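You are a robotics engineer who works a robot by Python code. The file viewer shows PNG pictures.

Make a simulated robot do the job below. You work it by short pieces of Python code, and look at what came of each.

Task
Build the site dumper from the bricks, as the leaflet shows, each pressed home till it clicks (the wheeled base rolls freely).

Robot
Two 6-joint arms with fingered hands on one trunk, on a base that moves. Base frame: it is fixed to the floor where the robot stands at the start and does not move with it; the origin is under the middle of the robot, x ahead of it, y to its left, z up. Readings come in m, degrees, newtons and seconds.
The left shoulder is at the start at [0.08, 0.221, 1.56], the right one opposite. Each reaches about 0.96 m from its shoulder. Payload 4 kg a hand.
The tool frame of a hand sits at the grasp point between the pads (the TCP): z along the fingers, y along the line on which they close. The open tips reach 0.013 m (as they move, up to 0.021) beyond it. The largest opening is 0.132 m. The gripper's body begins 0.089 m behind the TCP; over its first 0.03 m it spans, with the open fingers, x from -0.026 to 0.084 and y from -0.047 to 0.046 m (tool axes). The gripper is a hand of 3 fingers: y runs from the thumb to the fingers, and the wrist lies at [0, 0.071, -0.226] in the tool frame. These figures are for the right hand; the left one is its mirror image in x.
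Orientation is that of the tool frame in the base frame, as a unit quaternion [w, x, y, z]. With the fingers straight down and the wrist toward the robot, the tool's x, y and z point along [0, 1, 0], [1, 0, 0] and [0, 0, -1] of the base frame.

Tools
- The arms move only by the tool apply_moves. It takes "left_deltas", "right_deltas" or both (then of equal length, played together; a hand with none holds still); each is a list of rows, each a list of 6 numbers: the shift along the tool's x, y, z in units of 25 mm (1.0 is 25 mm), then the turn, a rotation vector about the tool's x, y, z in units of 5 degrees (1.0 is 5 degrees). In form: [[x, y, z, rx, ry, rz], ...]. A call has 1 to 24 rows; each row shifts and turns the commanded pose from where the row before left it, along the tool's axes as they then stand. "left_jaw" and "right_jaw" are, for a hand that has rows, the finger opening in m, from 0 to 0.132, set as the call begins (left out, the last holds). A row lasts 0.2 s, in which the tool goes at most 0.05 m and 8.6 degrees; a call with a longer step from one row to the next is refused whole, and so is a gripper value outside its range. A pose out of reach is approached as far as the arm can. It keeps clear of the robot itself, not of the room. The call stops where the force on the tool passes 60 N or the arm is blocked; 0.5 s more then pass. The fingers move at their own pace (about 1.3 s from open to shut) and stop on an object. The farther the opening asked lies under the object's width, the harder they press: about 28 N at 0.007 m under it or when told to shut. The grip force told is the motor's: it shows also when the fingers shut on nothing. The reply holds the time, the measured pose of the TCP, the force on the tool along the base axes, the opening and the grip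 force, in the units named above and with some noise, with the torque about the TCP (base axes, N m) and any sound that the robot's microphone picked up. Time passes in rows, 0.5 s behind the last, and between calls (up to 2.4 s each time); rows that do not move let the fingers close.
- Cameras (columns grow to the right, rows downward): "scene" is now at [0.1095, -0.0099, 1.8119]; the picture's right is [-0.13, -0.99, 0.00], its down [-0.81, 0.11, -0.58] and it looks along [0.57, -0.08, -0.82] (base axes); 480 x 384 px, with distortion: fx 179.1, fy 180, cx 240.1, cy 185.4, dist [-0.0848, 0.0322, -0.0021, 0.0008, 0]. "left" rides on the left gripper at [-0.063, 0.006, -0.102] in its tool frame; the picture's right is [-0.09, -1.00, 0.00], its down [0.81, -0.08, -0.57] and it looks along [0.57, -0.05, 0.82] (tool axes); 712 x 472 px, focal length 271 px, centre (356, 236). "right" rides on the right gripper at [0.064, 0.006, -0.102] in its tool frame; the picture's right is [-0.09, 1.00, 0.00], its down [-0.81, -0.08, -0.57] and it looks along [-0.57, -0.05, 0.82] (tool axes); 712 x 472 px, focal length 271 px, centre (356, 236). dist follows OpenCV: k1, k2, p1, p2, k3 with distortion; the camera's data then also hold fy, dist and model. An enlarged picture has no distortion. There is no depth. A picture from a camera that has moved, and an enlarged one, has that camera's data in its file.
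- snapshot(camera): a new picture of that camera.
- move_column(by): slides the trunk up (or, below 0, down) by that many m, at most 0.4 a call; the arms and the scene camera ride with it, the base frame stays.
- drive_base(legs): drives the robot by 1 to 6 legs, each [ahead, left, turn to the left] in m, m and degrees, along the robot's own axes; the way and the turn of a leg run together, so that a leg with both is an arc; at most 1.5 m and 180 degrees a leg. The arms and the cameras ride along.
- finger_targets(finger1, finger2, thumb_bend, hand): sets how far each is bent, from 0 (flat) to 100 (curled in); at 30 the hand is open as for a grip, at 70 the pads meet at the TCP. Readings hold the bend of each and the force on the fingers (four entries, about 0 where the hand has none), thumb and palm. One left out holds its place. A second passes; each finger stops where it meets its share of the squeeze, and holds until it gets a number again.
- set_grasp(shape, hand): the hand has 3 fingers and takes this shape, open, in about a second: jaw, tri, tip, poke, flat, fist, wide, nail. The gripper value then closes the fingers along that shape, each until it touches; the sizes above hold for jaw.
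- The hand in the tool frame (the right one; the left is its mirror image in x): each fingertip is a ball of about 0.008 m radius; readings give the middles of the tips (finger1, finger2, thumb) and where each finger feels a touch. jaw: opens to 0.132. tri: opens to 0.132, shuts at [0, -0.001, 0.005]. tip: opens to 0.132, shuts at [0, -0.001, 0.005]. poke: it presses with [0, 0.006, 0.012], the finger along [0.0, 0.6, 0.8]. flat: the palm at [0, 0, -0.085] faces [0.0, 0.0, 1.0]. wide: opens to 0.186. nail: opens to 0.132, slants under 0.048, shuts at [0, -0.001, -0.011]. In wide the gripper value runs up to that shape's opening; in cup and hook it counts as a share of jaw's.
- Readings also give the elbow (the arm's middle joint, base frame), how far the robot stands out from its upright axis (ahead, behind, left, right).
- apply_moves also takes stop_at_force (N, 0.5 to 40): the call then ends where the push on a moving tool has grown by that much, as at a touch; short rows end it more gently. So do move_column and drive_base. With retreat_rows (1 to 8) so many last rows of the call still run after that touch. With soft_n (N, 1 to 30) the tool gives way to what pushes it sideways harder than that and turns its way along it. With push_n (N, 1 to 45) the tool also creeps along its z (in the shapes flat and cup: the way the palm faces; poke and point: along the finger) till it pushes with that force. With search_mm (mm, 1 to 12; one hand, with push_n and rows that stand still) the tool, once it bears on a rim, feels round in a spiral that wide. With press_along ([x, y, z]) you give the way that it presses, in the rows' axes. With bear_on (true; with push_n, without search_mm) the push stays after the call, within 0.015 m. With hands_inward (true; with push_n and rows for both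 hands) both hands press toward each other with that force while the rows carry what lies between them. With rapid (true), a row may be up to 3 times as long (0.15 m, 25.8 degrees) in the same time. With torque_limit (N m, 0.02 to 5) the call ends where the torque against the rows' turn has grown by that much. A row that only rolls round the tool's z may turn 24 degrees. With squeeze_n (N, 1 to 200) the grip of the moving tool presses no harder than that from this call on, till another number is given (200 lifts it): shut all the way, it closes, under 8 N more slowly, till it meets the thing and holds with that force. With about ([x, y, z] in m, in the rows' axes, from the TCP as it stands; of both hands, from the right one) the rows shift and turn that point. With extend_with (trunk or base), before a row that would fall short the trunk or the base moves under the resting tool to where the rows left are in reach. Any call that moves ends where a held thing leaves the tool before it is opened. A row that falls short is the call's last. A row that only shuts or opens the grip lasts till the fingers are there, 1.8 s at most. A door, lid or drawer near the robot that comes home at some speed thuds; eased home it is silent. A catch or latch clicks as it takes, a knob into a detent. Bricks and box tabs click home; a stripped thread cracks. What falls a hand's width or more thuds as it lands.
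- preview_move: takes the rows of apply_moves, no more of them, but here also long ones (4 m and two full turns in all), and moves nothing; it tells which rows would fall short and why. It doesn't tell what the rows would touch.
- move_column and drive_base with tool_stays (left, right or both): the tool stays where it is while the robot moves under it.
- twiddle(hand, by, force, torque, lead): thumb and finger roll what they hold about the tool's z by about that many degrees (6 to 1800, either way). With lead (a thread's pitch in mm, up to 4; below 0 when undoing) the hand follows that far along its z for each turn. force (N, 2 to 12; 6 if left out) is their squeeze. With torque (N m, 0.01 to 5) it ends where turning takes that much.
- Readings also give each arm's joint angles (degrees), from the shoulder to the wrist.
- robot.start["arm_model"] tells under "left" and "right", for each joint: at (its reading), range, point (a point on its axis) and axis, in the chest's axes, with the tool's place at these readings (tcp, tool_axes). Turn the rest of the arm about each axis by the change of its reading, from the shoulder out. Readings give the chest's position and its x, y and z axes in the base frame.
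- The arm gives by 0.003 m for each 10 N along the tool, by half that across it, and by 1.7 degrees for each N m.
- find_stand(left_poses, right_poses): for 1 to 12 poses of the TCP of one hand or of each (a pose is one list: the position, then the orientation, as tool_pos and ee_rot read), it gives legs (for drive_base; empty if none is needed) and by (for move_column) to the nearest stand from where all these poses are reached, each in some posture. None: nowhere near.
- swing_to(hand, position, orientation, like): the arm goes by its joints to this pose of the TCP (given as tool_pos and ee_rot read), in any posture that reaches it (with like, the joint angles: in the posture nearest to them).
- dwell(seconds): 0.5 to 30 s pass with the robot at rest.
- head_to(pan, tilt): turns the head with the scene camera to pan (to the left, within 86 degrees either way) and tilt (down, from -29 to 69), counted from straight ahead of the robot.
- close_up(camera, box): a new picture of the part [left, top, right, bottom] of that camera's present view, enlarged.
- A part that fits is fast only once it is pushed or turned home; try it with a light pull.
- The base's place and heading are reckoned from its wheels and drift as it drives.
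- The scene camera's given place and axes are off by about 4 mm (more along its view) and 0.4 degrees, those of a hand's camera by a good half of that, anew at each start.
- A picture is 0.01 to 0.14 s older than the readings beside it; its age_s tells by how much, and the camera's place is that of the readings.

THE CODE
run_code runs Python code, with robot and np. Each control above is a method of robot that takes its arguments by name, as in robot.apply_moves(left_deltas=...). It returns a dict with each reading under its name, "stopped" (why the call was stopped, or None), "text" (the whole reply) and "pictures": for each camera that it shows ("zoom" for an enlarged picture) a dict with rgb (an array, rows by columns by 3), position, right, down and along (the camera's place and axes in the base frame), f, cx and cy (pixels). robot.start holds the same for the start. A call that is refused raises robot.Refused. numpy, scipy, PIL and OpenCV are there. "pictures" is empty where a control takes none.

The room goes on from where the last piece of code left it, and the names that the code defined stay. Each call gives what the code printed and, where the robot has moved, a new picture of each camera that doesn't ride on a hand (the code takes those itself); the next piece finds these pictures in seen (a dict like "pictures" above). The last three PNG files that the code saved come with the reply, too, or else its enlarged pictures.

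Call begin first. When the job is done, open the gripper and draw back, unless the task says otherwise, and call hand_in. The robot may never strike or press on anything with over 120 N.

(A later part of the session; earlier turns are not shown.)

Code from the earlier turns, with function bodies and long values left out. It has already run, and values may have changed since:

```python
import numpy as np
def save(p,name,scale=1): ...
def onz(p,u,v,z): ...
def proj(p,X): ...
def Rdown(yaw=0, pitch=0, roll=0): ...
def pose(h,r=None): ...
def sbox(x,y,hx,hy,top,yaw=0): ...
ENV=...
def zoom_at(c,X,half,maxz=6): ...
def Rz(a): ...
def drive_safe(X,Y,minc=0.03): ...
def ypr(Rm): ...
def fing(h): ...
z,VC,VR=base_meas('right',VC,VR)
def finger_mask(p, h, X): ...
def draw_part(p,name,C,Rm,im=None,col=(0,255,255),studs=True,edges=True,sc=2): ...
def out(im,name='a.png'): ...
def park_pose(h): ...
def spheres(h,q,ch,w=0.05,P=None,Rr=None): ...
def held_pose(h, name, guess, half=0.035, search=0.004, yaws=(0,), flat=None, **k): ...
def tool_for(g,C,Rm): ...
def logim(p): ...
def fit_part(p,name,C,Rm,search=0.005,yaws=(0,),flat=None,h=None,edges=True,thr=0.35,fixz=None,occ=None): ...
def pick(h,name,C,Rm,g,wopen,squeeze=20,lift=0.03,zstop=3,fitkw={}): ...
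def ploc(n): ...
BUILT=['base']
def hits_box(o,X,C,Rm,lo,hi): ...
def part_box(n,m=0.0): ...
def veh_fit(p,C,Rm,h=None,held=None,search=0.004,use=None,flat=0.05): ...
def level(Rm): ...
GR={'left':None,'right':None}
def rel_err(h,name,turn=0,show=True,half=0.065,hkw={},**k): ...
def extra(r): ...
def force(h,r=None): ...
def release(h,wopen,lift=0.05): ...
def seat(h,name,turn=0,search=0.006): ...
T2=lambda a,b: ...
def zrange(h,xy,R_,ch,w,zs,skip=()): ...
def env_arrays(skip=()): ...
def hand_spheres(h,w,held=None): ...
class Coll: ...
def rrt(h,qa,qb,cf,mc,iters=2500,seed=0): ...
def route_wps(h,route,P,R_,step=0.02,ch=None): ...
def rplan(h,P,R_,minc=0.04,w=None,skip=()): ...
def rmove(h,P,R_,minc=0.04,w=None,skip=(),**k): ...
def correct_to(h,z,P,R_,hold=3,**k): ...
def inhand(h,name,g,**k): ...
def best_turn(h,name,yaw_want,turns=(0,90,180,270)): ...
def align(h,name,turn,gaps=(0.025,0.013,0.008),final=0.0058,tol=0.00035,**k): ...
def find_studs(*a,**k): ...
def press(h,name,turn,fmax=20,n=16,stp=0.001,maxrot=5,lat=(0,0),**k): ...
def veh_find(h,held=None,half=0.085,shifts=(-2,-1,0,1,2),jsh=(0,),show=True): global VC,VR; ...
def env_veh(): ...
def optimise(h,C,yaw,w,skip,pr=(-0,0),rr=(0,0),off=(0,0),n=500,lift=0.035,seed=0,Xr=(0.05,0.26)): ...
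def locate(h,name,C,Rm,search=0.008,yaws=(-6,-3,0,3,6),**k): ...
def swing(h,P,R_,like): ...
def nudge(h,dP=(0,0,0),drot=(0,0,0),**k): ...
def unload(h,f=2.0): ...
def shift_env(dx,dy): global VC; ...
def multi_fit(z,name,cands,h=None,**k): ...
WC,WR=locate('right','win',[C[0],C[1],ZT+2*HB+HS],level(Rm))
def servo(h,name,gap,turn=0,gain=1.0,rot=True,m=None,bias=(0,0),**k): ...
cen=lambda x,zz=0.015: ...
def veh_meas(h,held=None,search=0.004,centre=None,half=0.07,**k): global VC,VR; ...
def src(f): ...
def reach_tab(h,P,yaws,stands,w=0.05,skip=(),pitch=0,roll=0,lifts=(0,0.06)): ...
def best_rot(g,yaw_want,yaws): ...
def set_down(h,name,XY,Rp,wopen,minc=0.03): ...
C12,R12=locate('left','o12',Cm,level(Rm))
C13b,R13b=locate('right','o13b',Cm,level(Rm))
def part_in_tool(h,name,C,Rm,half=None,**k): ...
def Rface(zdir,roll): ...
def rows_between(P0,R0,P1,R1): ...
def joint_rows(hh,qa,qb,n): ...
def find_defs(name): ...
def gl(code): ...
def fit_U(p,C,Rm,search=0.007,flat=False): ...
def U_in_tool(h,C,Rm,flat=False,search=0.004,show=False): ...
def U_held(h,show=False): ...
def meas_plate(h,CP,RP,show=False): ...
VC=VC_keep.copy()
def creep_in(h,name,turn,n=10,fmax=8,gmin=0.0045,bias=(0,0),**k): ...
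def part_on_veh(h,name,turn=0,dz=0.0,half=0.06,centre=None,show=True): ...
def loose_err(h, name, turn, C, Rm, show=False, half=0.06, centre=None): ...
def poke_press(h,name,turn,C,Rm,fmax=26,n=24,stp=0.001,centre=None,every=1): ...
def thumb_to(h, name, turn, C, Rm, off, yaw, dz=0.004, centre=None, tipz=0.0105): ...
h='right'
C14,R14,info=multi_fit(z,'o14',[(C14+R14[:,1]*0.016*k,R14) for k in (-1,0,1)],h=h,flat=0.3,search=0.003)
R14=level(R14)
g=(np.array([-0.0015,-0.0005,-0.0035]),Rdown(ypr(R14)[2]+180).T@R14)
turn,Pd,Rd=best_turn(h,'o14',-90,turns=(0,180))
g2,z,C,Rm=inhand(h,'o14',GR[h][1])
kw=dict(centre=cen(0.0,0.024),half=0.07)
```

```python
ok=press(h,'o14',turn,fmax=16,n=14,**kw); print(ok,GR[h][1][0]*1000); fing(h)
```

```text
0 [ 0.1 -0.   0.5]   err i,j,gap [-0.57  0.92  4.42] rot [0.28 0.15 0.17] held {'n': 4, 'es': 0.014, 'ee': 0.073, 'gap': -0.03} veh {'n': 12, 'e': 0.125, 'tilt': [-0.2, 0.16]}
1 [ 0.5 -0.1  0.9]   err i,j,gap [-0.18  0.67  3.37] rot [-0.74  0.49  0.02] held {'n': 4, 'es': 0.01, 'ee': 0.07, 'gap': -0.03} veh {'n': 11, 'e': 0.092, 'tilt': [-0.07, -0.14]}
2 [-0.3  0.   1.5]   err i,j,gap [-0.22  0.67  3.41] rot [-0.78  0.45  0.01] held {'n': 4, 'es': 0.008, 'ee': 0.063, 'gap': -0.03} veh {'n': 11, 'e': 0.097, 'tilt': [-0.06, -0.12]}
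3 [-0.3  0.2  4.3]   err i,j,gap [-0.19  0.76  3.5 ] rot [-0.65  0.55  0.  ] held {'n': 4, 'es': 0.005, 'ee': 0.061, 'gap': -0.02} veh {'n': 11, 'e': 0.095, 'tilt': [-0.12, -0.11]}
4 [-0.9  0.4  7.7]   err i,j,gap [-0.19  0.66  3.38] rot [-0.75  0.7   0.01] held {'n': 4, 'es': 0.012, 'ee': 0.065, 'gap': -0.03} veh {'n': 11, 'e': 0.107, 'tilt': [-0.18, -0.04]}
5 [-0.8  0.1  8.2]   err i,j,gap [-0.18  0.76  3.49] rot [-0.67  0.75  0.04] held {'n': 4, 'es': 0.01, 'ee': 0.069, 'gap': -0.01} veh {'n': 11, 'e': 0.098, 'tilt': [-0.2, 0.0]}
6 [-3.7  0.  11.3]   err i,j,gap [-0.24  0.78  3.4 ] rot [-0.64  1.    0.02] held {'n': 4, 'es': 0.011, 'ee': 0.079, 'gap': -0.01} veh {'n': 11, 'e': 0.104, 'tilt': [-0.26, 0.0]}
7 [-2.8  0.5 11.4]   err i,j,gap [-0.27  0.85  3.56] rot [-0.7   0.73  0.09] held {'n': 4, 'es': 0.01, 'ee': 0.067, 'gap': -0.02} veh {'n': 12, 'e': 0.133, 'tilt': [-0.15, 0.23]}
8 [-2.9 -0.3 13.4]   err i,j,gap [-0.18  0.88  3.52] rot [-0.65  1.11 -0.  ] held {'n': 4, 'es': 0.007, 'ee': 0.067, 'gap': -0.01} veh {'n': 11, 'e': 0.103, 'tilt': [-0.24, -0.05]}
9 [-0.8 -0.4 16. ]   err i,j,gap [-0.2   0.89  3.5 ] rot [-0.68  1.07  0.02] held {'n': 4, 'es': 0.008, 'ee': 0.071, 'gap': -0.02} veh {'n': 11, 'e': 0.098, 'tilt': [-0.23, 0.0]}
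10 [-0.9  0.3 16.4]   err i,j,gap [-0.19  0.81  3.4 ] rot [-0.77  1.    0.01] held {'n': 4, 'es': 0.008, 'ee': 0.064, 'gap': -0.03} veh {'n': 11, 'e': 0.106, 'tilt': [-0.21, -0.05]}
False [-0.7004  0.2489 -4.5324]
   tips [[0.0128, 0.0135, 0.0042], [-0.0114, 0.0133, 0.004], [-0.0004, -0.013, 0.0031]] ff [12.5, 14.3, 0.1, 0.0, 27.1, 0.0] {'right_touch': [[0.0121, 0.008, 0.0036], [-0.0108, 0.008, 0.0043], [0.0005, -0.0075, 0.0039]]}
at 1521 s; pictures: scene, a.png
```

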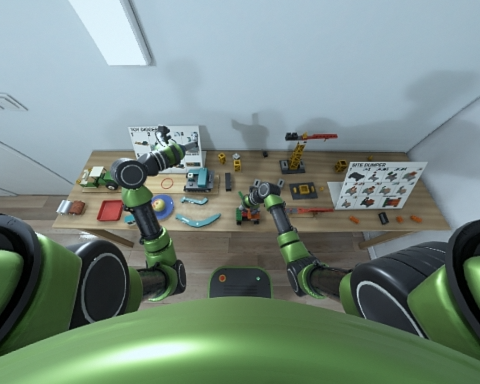

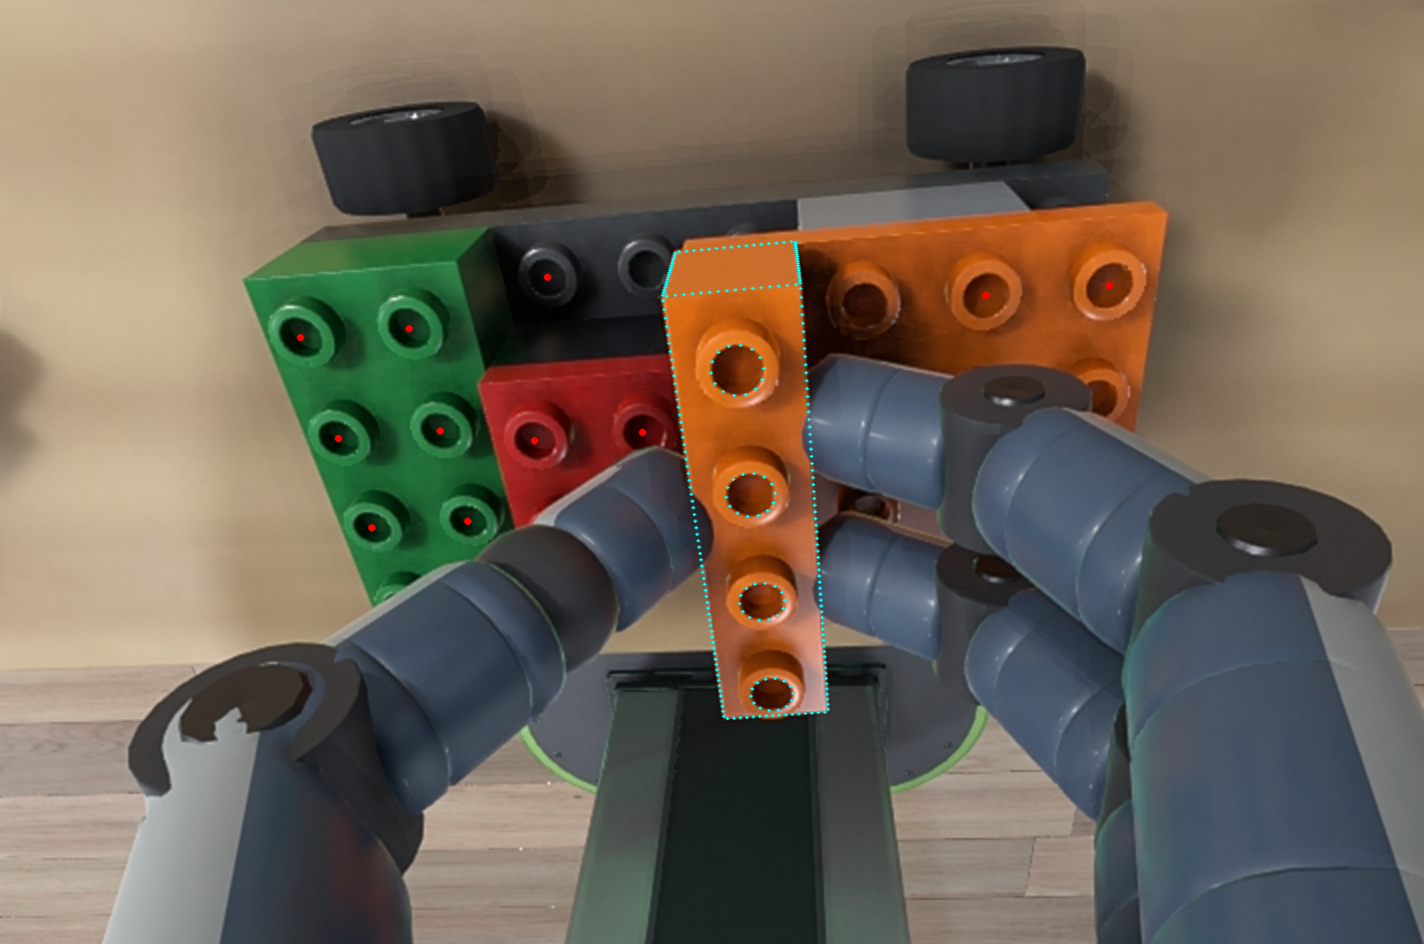

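```python
def reseat(h,name,turn,tol=0.0004,n=6,**kw):
    unload(h,2.0); m=rel_err(h,name,turn,show=False,**kw)
    for it in range(n):
        if np.linalg.norm(m[0][:2])<tol: break
        lat=VR@np.r_[-m[0][:2]*0.7,0]; F=force(h); r=nudge(h,(lat[0],lat[1],0.0003 if F[2]>2.5 else 0),hold=3); print(force(h).round(1),extra(r),end=' '); m=rel_err(h,name,turn,show=False,**kw)
    return m
m=reseat(h,'o14',turn,**kw)
if np.linalg.norm(m[0][:2])<0.0005: ok=press(h,'o14',turn,fmax=15,n=12,**kw); print(ok,GR[h][1][0]*1000); fing(h)
```

```text
unloaded [ 0.4 -0.7  1.9]
err i,j,gap [-0.29  1.05  3.8 ] rot [-0.58  1.86  0.09] held {'n': 4, 'es': 0.008, 'ee': 0.065, 'gap': 0.01} veh {'n': 12, 'e': 0.124, 'tilt': [-0.13, 0.07]}
[0.5 0.5 0.5]  err i,j,gap [ 0.06 -0.4   3.19] rot [-0.4   2.11 -0.1 ] held {'n': 4, 'es': 0.01, 'ee': 0.049, 'gap': -0.01} veh {'n': 12, 'e': 0.102, 'tilt': [0.07, 0.0]}
[-1.4 -0.5  0.9]  err i,j,gap [ 0.05 -0.36  3.1 ] rot [-0.59  2.27 -0.12] held {'n': 4, 'es': 0.008, 'ee': 0.044, 'gap': 0.01} veh {'n': 12, 'e': 0.096, 'tilt': [-0.06, -0.02]}
0 [-1.1  0.4  2.7]   err i,j,gap [ 0.05 -0.37  2.99] rot [-0.75  2.33 -0.12] held {'n': 4, 'es': 0.008, 'ee': 0.05, 'gap': -0.0} veh {'n': 12, 'e': 0.104, 'tilt': [0.06, -0.03]}
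1 [-2.6 -0.5  4.6]   err i,j,gap [ 0.06 -0.37  2.89] rot [-0.92  2.4  -0.15] held {'n': 4, 'es': 0.01, 'ee': 0.047, 'gap': -0.01} veh {'n': 12, 'e': 0.099, 'tilt': [0.07, -0.07]}
2 [-2.8 -0.3  4.5]   err i,j,gap [ 0.07 -0.37  2.92] rot [-0.94  2.38 -0.12] held {'n': 4, 'es': 0.008, 'ee': 0.05, 'gap': 0.0} veh {'n': 12, 'e': 0.096, 'tilt': [-0.01, 0.07]}
3 [-2.4 -0.2  5.5]   err i,j,gap [ 0.07 -0.32  2.85] rot [-0.91  2.47 -0.11] held {'n': 4, 'es': 0.01, 'ee': 0.047, 'gap': 0.0} veh {'n': 12, 'e': 0.098, 'tilt': [0.01, 0.09]}
4 [-1.6  0.5  8.8]   err i,j,gap [ 0.04 -0.36  2.67] rot [-0.88  2.53 -0.13] held {'n': 4, 'es': 0.01, 'ee': 0.05, 'gap': 0.0} veh {'n': 12, 'e': 0.096, 'tilt': [-0.0, 0.12]}
5 [-1.9 -0.1 10.4]   err i,j,gap [ 0.03 -0.39  2.48] rot [-1.04  2.86 -0.14] held {'n': 4, 'es': 0.009, 'ee': 0.044, 'gap': -0.02} veh {'n': 12, 'e': 0.097, 'tilt': [0.05, 0.05]}
6 [-3.1 -0.1 11. ]   err i,j,gap [-0.04 -0.47  1.62] rot [-2.25  2.77 -0.06] held {'n': 4, 'es': 0.007, 'ee': 0.038, 'gap': -0.01} veh {'n': 13, 'e': 0.131, 'tilt': [-0.02, 0.19]}
7 [-4.  -0.9 10.9]   err i,j,gap [-0.03 -0.5   0.43] rot [-1.75  2.65 -0.08] held {'n': 4, 'es': 0.011, 'ee': 0.05, 'gap': -0.03} veh {'n': 11, 'e': 0.088, 'tilt': [0.09, 0.22]}
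8 [-3.2  0.3 12.6]   err i,j,gap [-0.05 -0.5   0.  ] rot [-1.05  2.74 -0.15] held {'n': 4, 'es': 0.012, 'ee': 0.052, 'gap': -0.01} veh {'n': 12, 'e': 0.098, 'tilt': [0.06, 0.05]}
9 [-3.3 -0.6 12.8]   err i,j,gap [-0.06 -0.55 -0.19] rot [-0.91  2.39 -0.07] held {'n': 4, 'es': 0.013, 'ee': 0.05, 'gap': -0.04} veh {'n': 11, 'e': 0.093, 'tilt': [0.12, 0.2]}
10 [-6.4 -0.8 14.9]   err i,j,gap [-0.03 -0.59 -0.38] rot [-0.95  1.52 -0.05] held {'n': 4, 'es': 0.013, 'ee': 0.058, 'gap': -0.04} veh {'n': 11, 'e': 0.093, 'tilt': [0.14, 0.16]}
11 [-5.6  0.3 17.7] heard: click  err i,j,gap [-0.01 -0.61 -0.54] rot [-0.99  0.53 -0.05] held {'n': 4, 'es': 0.01, 'ee': 0.056, 'gap': -0.04} veh {'n': 11, 'e': 0.095, 'tilt': [0.16, 0.19]}
True [-0.9838  0.2528 -4.7143]
   tips [[0.0128, 0.0135, 0.0042], [-0.0114, 0.0133, 0.004], [-0.0004, -0.013, 0.0031]] ff [13.3, 13.8, 0.1, 0.1, 27.4, 0.1] {'right_touch': [[0.0116, 0.0084, 0.0037], [-0.0103, 0.0088, 0.0042], [0.0006, -0.0081, 0.0025]]}
at 1534 s; pictures: scene, a.png
```

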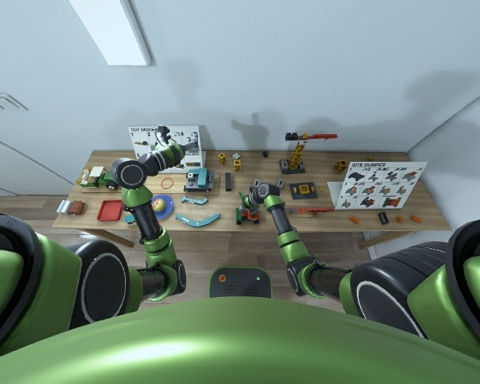

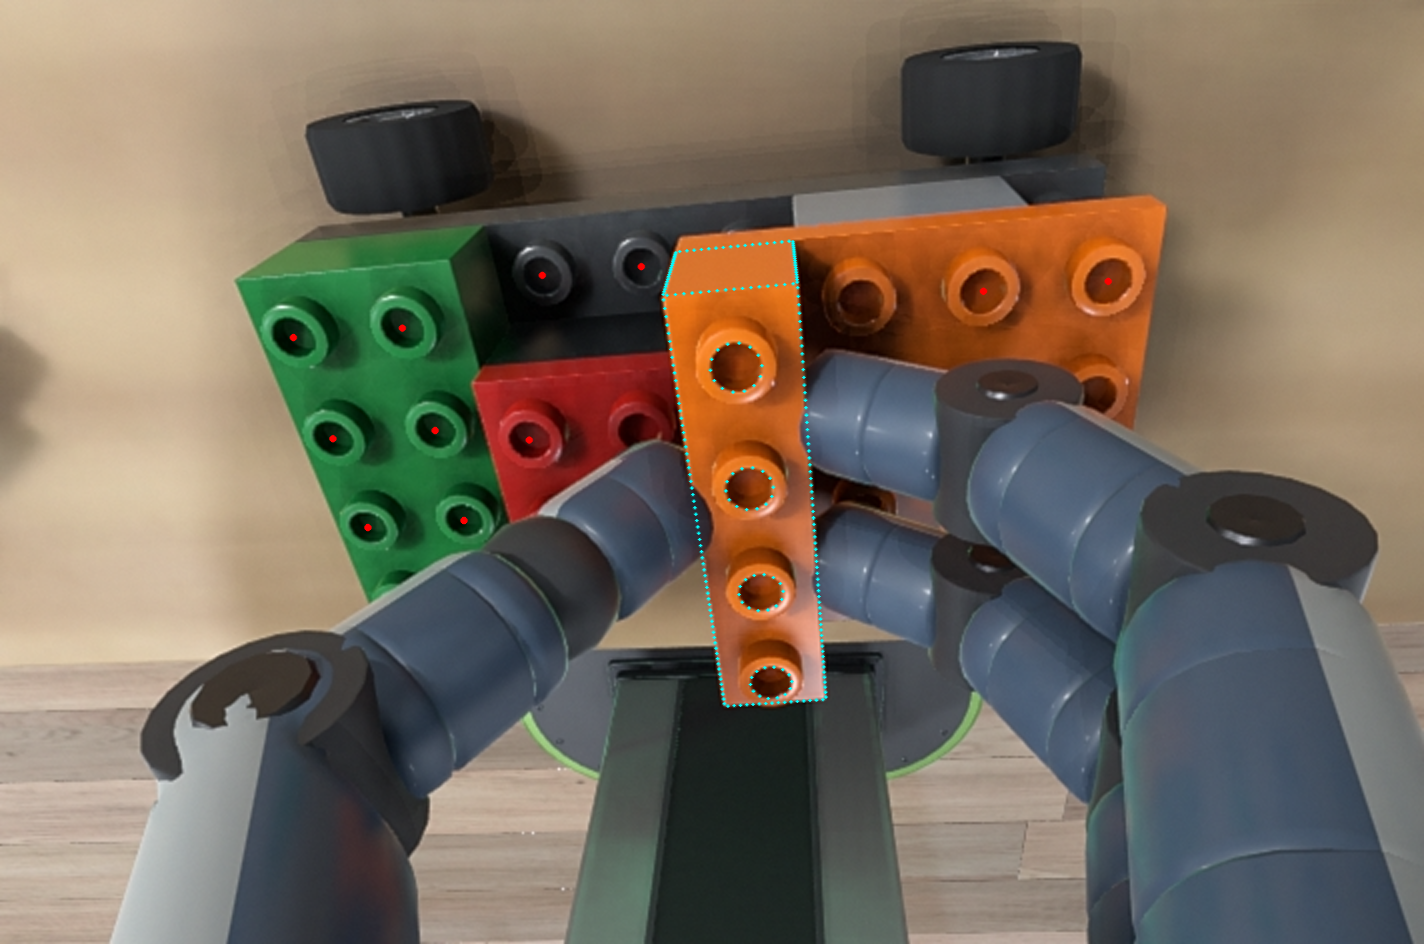

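```python
release(h,0.032,lift=0.055); BUILT.append('o14'); z=veh_find(h)
e,er,C,Rm=loose_err(h,'o14',turn,VC+VR@ploc('o14'),VR@Rz(turn),centre=cen(0.0,0.024),half=0.07)
r=rmove(h,*park_pose(h),minc=0.035,stop_at_force=6)
print(C12,ypr(R12),C13b,ypr(R13b),ENV['o12'][0],ENV['o13b'][0],ENV['o13a'][0])
sts=[(-0.07,-1.29,1.49),(-0.07,-1.20,1.49)]
reach_tab('right',ENV['o12'][0]*[1,1,0]+[0,0,0.78],(-88,92),sts,w=0.032,skip=('o12','table'))
reach_tab('left',ENV['o13a'][0]*[1,1,0]+[0,0,0.78],(135,-45),sts,w=0.032,skip=('o13a','table'))
reach_tab('left',ENV['o13b'][0]*[1,1,0]+[0,0,0.78],(150,-30),sts,w=0.032,skip=('o13b','table'))
```

```text
released [-0.3  0.4 -0.9] 
t=1540.7 stop=None
 right P=[ 0.3755 -0.5137  0.892 ] F=[-0.2  0.5 -0.5] M=[-0.03  0.    0.  ] w=0.0324 g=0.0 q=[-15.1, 0.8, 0.0, 95.7, 39.5, -86.6, 103.2]
hypotheses [(0, 0, 22), (-1, 0, 12), (1, 0, 9)]
vehicle [ 0.3737 -0.5035  0.795 ] [  0.02   0.45 -87.78] {'n': 22, 'e': 0.095}
o14 err [-0.01 -0.49 -0.53] rot [-0.71  0.16  0.11] in tool [-0.8 -0.2 52. ] 4 0.012 {'n': 21, 'e': 0.085, 'tilt': [-0.0, 0.45]}
route 2 min clearance 0.035 []
t=1560.0 stop=None
 right P=[ 0.4769 -0.6754  1.2858] F=[-0.   0.8  0.1] M=[ 0.03 -0.    0.  ] w=0.0324 g=0.1 q=[14.0, -0.3, 0.0, 142.9, 55.1, -85.4, 69.3]
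[ 0.3452 -1.4091  0.7841] [  0.     0.   -87.93] [ 0.3461 -1.5083  0.7819] [ 0.    0.   59.97] [ 0.3382 -1.4011  0.7615] [ 0.3391 -1.5003  0.7615] [ 0.338  -1.13    0.7615]
right (-0.07, -1.29, 1.49) -88:m29 e81 c0.029 | 92:m9 e75 c0.029
right (-0.07, -1.2, 1.49) -88:m19 e81 c0.029 | 92:m17 e81 c0.029
left (-0.07, -1.29, 1.49) 135:m43 e89 c0.043 | -45:m-6 e70 c0.036
left (-0.07, -1.2, 1.49) 135:m24 e87 c0.043 | -45:m-9 e63 c0.036
left (-0.07, -1.29, 1.49) 150:m26 e49 c0.054 | -30:m-99 e0 c0.000
left (-0.07, -1.2, 1.49) 150:m-99 e0 c0.000 | -30:m-99 e0 c0.000
at 1560 s; pictures: scene, a.png
```

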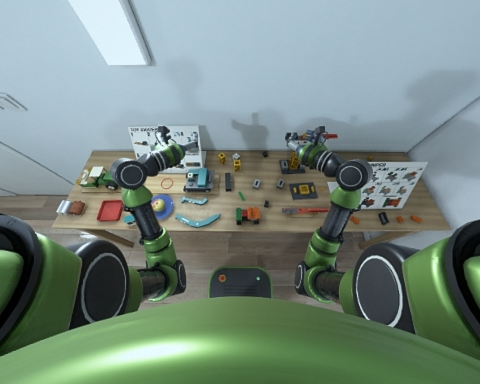

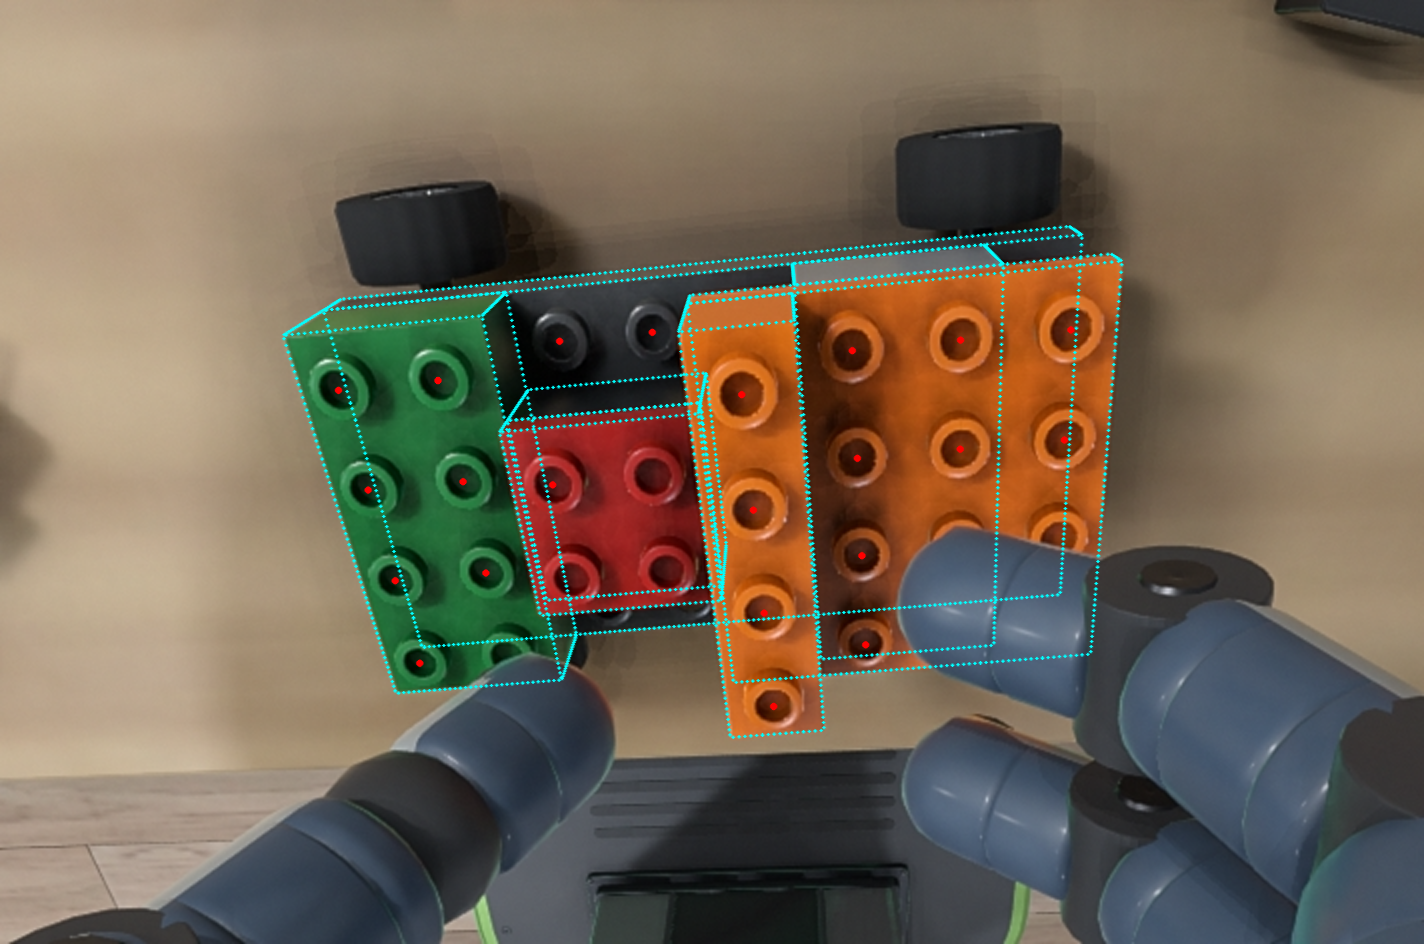

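```python
VC_keep=VC.copy(); VR_keep=VR.copy()
drive_safe(-0.07,-1.28)
zs=zoom_at('scene',np.array([0.35,-1.32,0.77]),0.22); save(zs,'z.png',2)
print((proj(zs,np.array([C12,C13b,ENV['o13a'][0]*[1,1,0]+[0,0,0.783],WC]))*2).round())
```

```text
base [0.9312, -0.8951, 48.4] un [ 1.2887 -0.0778] None
baseW [-0.0781 -1.2893 -1.2   ]
[[634. 374.]
 [805. 371.]
 [149. 395.]
 [442. 369.]]
at 1565 s; pictures: scene, z.png
```

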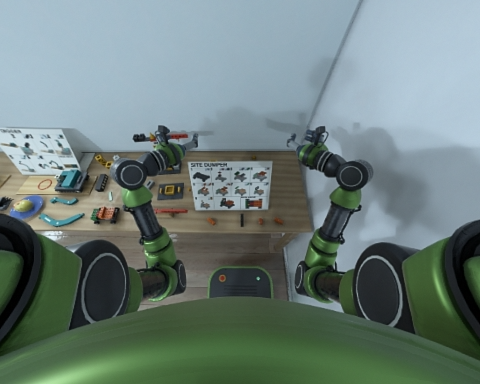

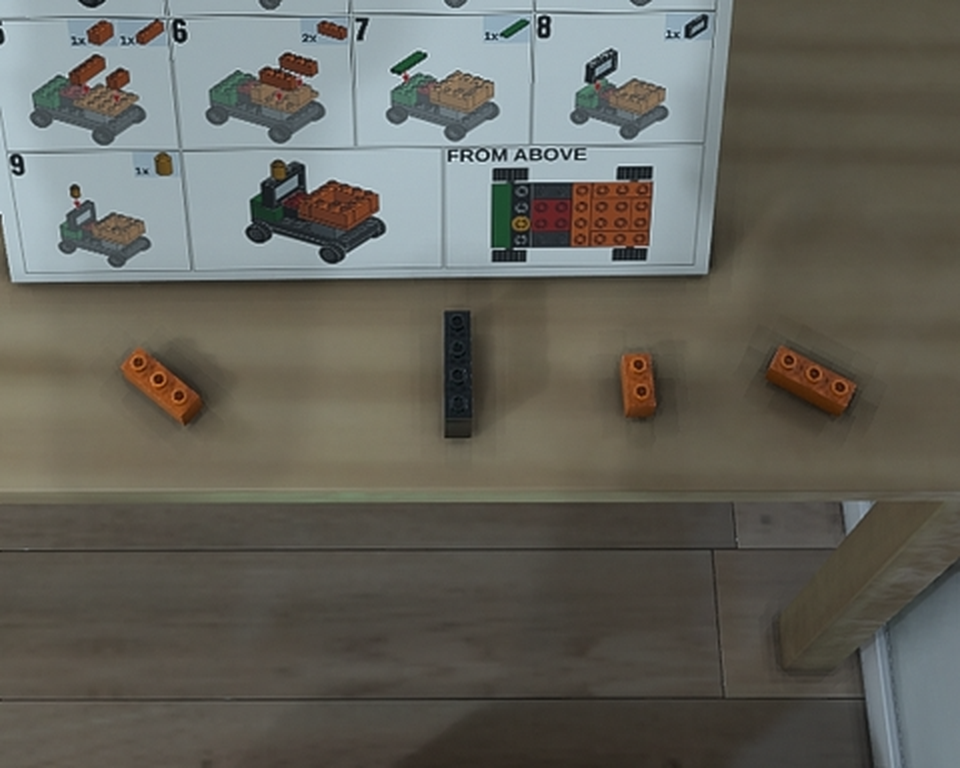

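```python
C12=onz(zs,640/2,378/2,0.7831); C13b=onz(zs,814/2,373/2,0.7831); C13a=onz(zs,158/2,379/2,0.7831); WC=onz(zs,457/2,363/2,0.8023); print(C12,C13b,C13a,WC)
ENV['o12']=sbox(C12[0],C12[1],0.016,0.008,0.783); ENV['o13b']=sbox(C13b[0],C13b[1],0.024,0.008,0.783,60); ENV['o13a']=sbox(C13a[0],C13a[1],0.024,0.008,0.783,45); ENV['win']=sbox(WC[0],WC[1],0.032,0.008,0.803)
h='right'
r=rmove(h,C12+[0,0,0.05],Rdown(-88),minc=0.03,jaw=0.032,stop_at_force=5,hold=3)
C12,R12=locate(h,'o12',C12,Rz(-88))
```

```text
[ 0.3432 -1.4124  0.7831] [ 0.3445 -1.5132  0.7831] [ 0.3472 -1.1344  0.7831] [ 0.3472 -1.3067  0.8023]
route 2 min clearance 0.030 []
t=1586.2 stop=None
 right P=[ 0.342  -1.4121  0.8334] F=[ 0.6 -0.4 -0.1] M=[-0.03  0.02 -0.02] w=0.0324 g=0.1 q=[-5.9, -5.0, 0.0, 92.2, 40.1, -85.9, 90.5]
o12 [ 0.3426 -1.4082  0.7815] [ -0.38  -0.28 -87.82] {'n': 2, 'es': 0.013, 'ee': 0.043, 'gap': -0.0}
at 1586 s; pictures: scene, a.png
```

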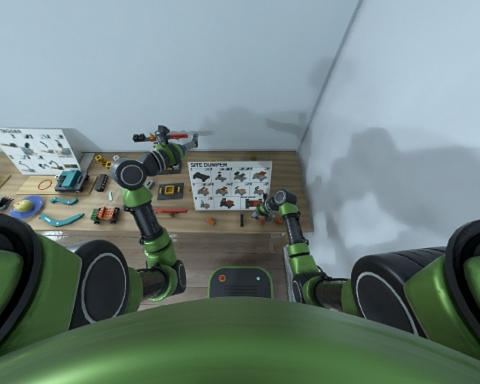

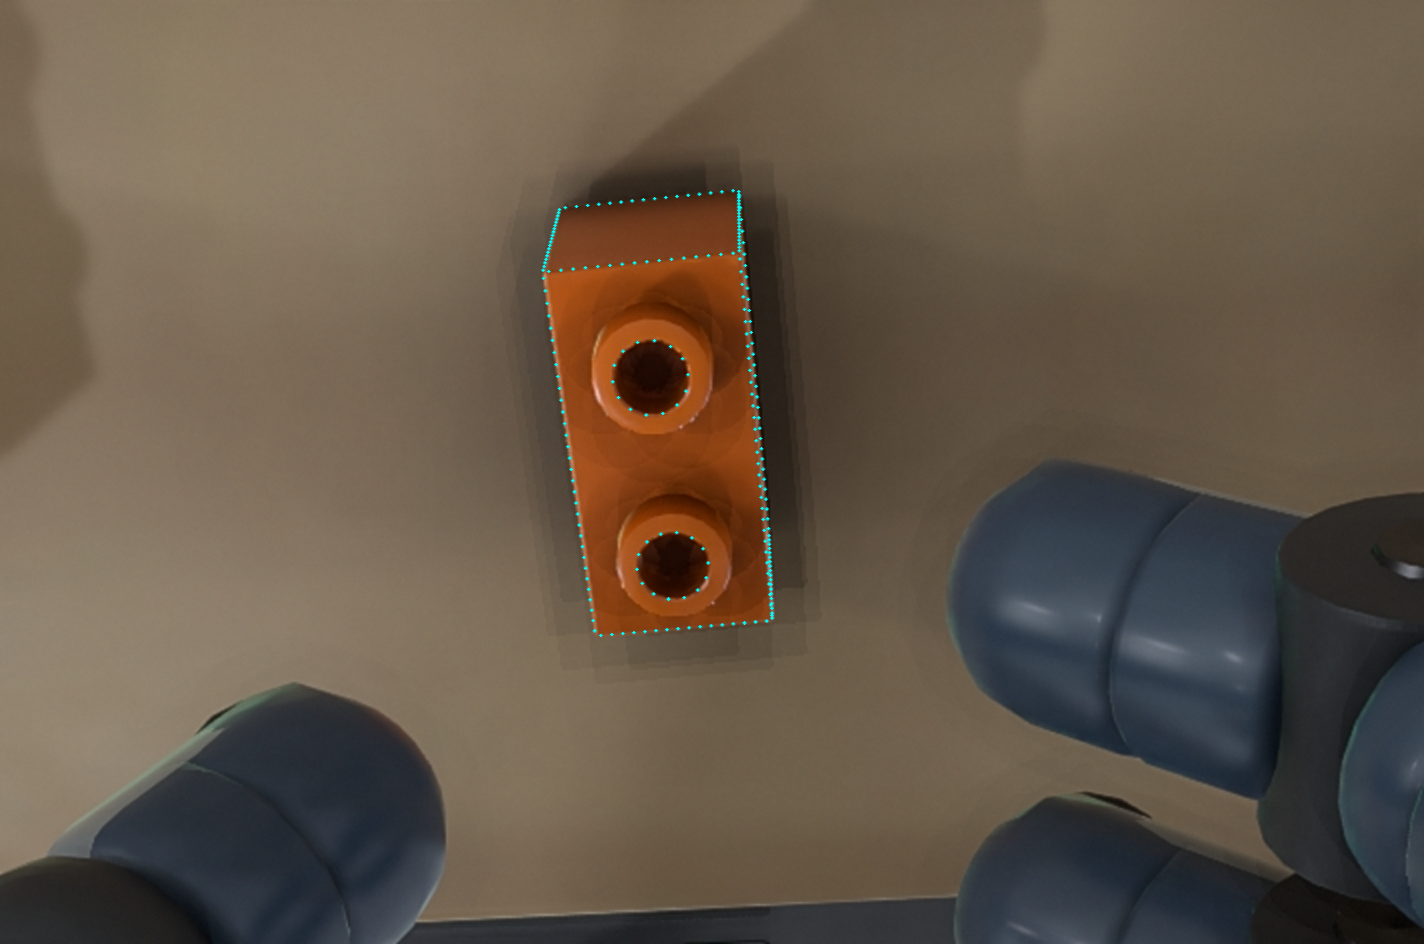

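```python
g=(np.array([0,-0.0005,-0.004]),Rdown(ypr(R12)[2]).T@R12)
g2=pick(h,'o12',C12,R12,g,0.032,squeeze=20,lift=0.04)
GR[h]=('o12',g2); ENV.pop('o12')
r=rmove(h,*park_pose(h),minc=0.03,stop_at_force=6)
g2,z,C,Rm=inhand(h,'o12',GR[h][1]); GR[h]=('o12',g2); fing(h)
h='left'
r=rmove(h,C13a+[0,0,0.05],Rdown(135),minc=0.03,jaw=0.032,stop_at_force=5,hold=3)
C13a,R13a=locate(h,'o13a',C13a,Rz(45))
```

```text
pick corr [  2.5641   0.4061 -27.6241] [-0.0125 -0.1406 -0.2988] {'n': 2, 'es': 0.019, 'ee': 0.068, 'gap': -0.04}
t=1591.9 stop=None
 right P=[ 0.3451 -1.4097  0.7774] F=[ 0.2  0.3 -0.5] M=[-0.01  0.04 -0.02] w=0.0324 g=0.0 q=[-6.5, -2.3, 0.0, 79.8, 41.0, -77.9, 84.4]
t=1593.5 stop=None
 right P=[ 0.3451 -1.4097  0.7773] F=[-0.3 -0.4 -0.2] M=[-0.01  0.    0.02] w=0.0123 g=19.8 q=[-6.5, -2.3, 0.0, 79.8, 41.0, -77.9, 84.3]
   tips [[0.0117, 0.0151, 0.0047], [-0.0118, 0.0147, 0.0055], [-0.0004, -0.0118, 0.0028]] ff [9.7, 9.8, 0.1, 0.0, 19.5, 0.0] {'right_touch': [[0.0121, 0.0089, 0.0047], [-0.011, 0.0096, 0.0053], [0.0003, -0.0061, 0.0027]]}
in hand [-0.4206  2.2128 -6.572 ] rot dev [ 2.9476 -0.9581 -0.1223] {'n': 2, 'es': 0.005, 'ee': 0.086, 'gap': 0.03} w 0.0123 20.4
route 2 min clearance 0.028 []
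t=1617.8 stop=None
 right P=[ 0.4747 -1.507   1.2862] F=[ 0.5 -0.6 -0.8] M=[ 0.01 -0.   -0.01] w=0.0115 g=20.3 q=[14.0, -0.4, 0.0, 142.9, 55.2, -85.2, 69.4]
in hand [-0.42 -0.23 -6.43] world [ 0.4673 -1.5066  1.2859] [ 69.91  -3.62 -89.49] {'n': 2, 'es': 0.011, 'ee': 0.069, 'gap': 0.04} w 0.0115 20.3
   tips [[0.012, 0.0133, 0.004], [-0.0118, 0.0126, 0.0036], [-0.0001, -0.014, 0.0045]] ff [9.4, 9.4, 0.1, 0.1, 18.9, 0.1] {'right_touch': [[0.0124, 0.0083, 0.0046], [-0.0116, 0.008, 0.0044], [0.0004, -0.0084, 0.0035]]}
route 2 min clearance 0.030 []
t=1638.8 stop=None
 left P=[ 0.348  -1.1338  0.8331] F=[-0.5 -0.7 -0.3] M=[-0.01  0.02 -0.01] w=0.0306 g=0.0 q=[-1.5, -13.2, 0.0, 99.8, 30.5, -58.5, 127.8]
o13a [ 0.3474 -1.1329  0.7827] [-0.06  0.5  50.77] {'n': 3, 'es': 0.008, 'ee': 0.041, 'gap': -0.05}
at 1639 s; pictures: scene, a.png
```

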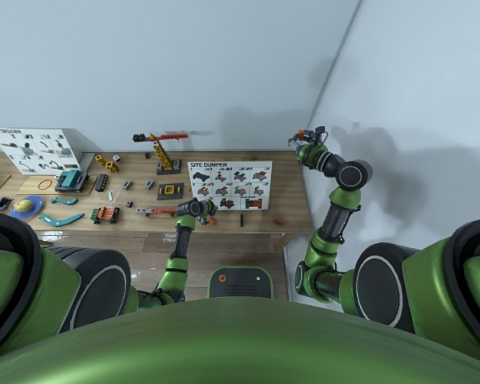

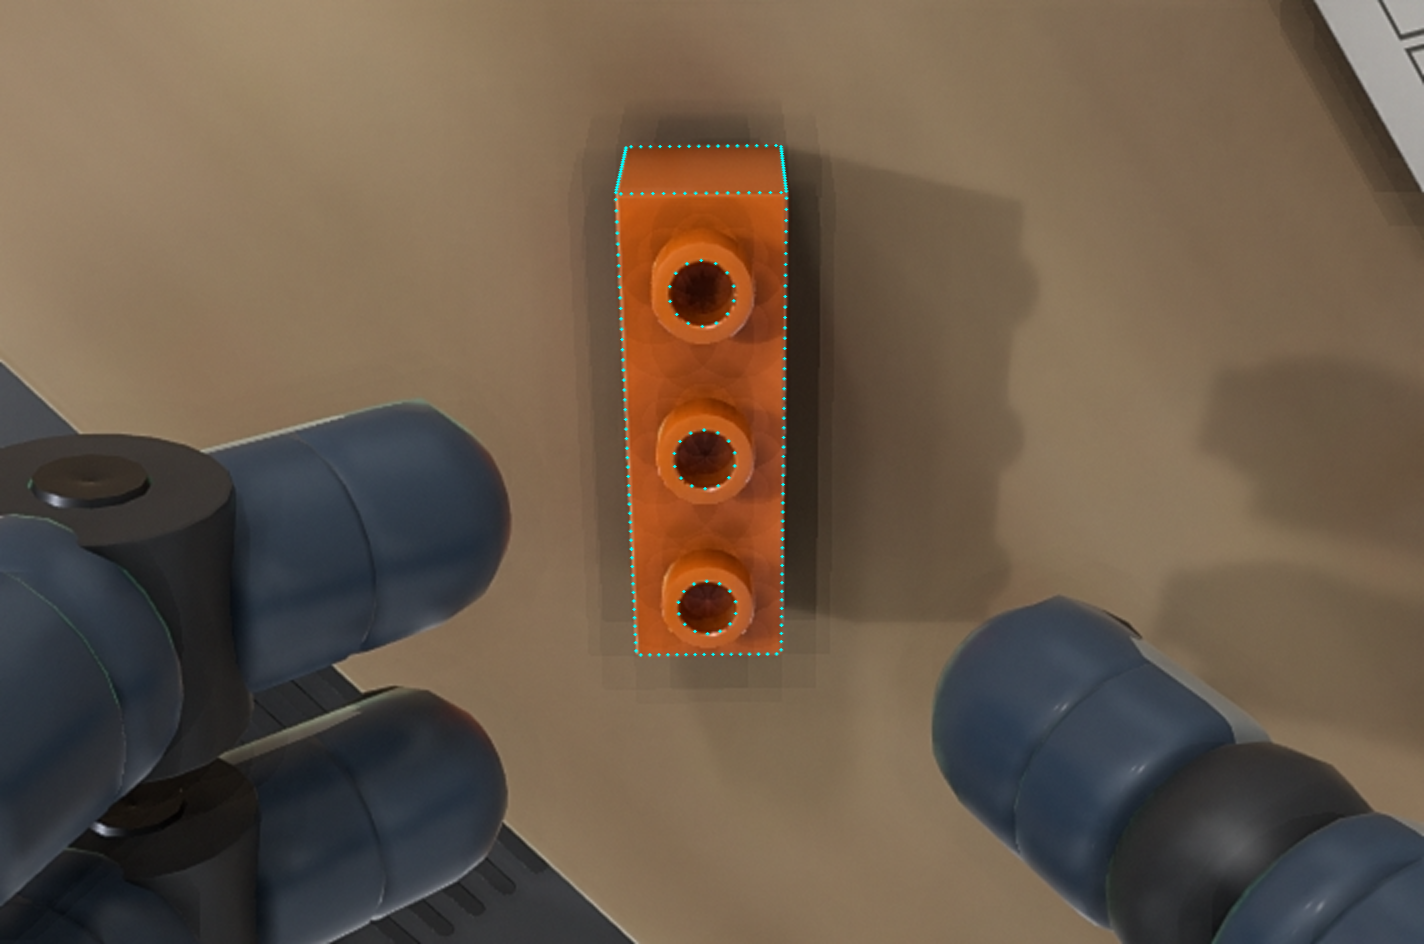

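```python
g=(np.array([0.004,-0.0005,-0.003]),Rdown(ypr(R13a)[2]+90).T@R13a)
g2=pick(h,'o13a',C13a,R13a,g,0.032,squeeze=22,lift=0.04)
GR[h]=('o13a',g2); ENV.pop('o13a')
r=rmove(h,*park_pose(h),minc=0.03,stop_at_force=6)
g2,z,C,Rm=inhand(h,'o13a',GR[h][1]); GR[h]=('o13a',g2); fing(h)
drive_safe(-0.08,-0.49)
z=zoom_at('scene',VC+[0.05,-0.03,0],0.15); im=None
for b in BUILT: im=draw_part(z,b,VC+VR@ploc(b),VR,im=im,studs=False)
out(im)
```

```text
pick corr [ -1.2691   0.5344 -27.2425] [-0.1804 -0.1095  0.0314] {'n': 3, 'es': 0.011, 'ee': 0.051, 'gap': -0.07}
t=1643.7 stop=None
 left P=[ 0.3479 -1.1301  0.7796] F=[-0.5 -0.4  1. ] M=[ 0.03 -0.02  0.01] w=0.0306 g=0.0 q=[-1.8, -11.8, 0.0, 89.6, 30.6, -48.2, 129.0]
t=1645.4 stop=None
 left P=[ 0.3478 -1.1303  0.7794] F=[-0.5 -0.4  0.3] M=[0.02 0.03 0.03] w=0.0122 g=21.2 q=[-1.8, -11.8, 0.0, 89.6, 30.7, -48.1, 129.0]
   tips [[-0.0117, 0.0131, 0.0053], [0.0113, 0.014, 0.0046], [0.0, -0.0126, 0.0034]] ff [11.6, 10.5, 0.1, 0.0, 22.1, 0.1] {'left_touch': [[-0.0114, 0.0076, 0.005], [0.0117, 0.0091, 0.0047], [0.0, -0.0076, 0.0029]]}
in hand [ 4.0683  0.4535 -4.7896] rot dev [3.8137 0.3195 2.2048] {'n': 3, 'es': 0.019, 'ee': 0.048, 'gap': 0.02} w 0.0119 21.5
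route 2 min clearance 0.029 []
t=1669.6 stop=None
 left P=[ 0.4808 -1.0899  1.2864] F=[0.1 0.1 0.6] M=[ 0.01 -0.    0.  ] w=0.0120 g=22.6 q=[14.7, -0.4, 0.0, 143.2, 55.5, -85.6, 69.5]
in hand [ 3.88 -0.94 -5.06] world [ 0.4754 -1.0895  1.2855] [ 11.25 -69.22 -15.36] {'n': 3, 'es': 0.016, 'ee': 0.049, 'gap': 0.08} w 0.012 22.6
   tips [[-0.0122, 0.0117, 0.0053], [0.0123, 0.0123, 0.0047], [-0.0003, -0.0145, 0.004]] ff [11.4, 10.7, 0.1, 0.1, 22.1, 0.0] {'left_touch': [[-0.0106, 0.0067, 0.0052], [0.0118, 0.0088, 0.0033], [0.0009, -0.0077, 0.0043]]}
base [0.2984, -0.3723, 50.4] un [ 0.4683 -0.09  ] None
baseW [-0.0901 -0.4685  0.8   ]
at 1675 s; pictures: scene, a.png
```

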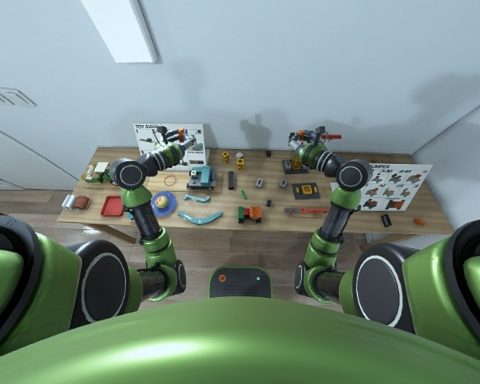

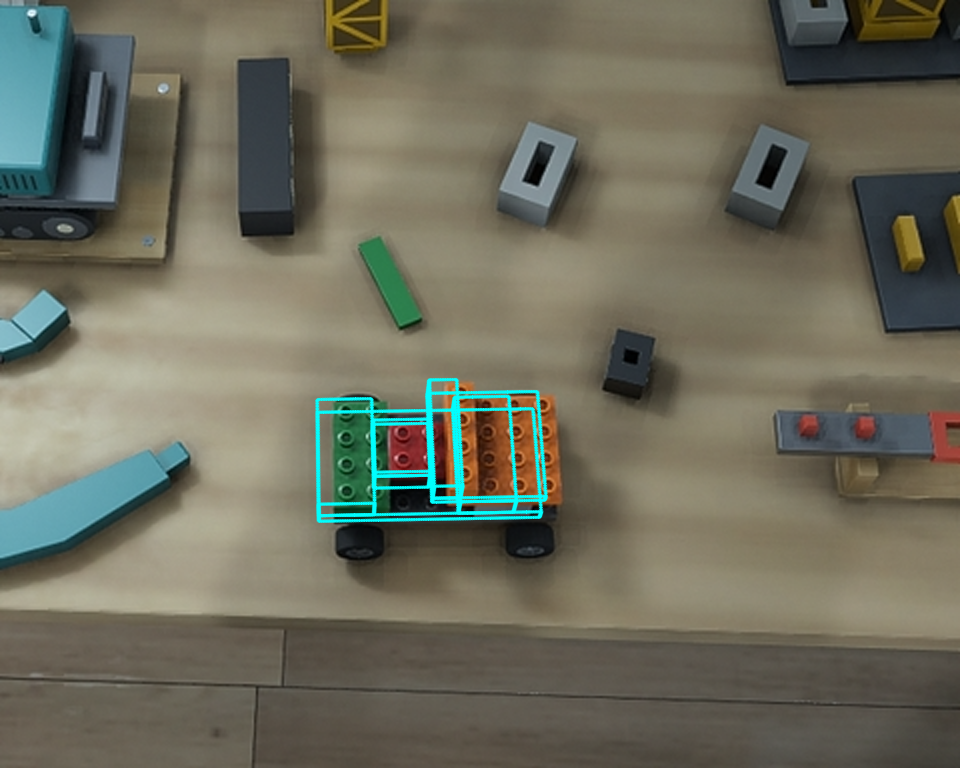

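```python
VC=VC+[-0.002,-0.008,0]; env_veh(); h='right'
turn,Pd,Rd=best_turn(h,'o12',-90,turns=(0,180)); print(turn,Pd)
r=rmove(h,Pd+[0,0,0.045],Rd,minc=0.03,stop_at_force=6,hold=3)
g2,z,C,Rm=inhand(h,'o12',GR[h][1]); GR[h]=('o12',g2)
z=veh_find(h,GR[h],jsh=(-1,0,1),shifts=(-1,0,1))
```

```text
0 [ 0.3744 -0.5678  0.833 ]
route 2 min clearance 0.028 []
t=1693.8 stop=None
 right P=[ 0.375 -0.571  0.877] F=[-0.3 -1.2 -0.6] M=[-0.02 -0.01  0.  ] w=0.0127 g=19.5 q=[-4.7, -0.2, 0.0, 93.9, 41.9, -89.3, 95.0]
in hand [-0.31  0.55 -6.89] world [ 0.3727 -0.5713  0.8833] [ -0.2    3.35 -88.17] {'n': 2, 'es': 0.006, 'ee': 0.021, 'gap': 0.01} w 0.0127 19.5
hypotheses [(0, 0, 21), (0, 1, 18), (0, -1, 13), (1, 0, 11), (-1, 0, 10), (-1, 1, 9), (1, 1, 9)]
vehicle [ 0.3706 -0.5084  0.7958] [ -0.02   0.56 -87.75] {'n': 21, 'e': 0.065}
at 1694 s; pictures: scene, a.png
```

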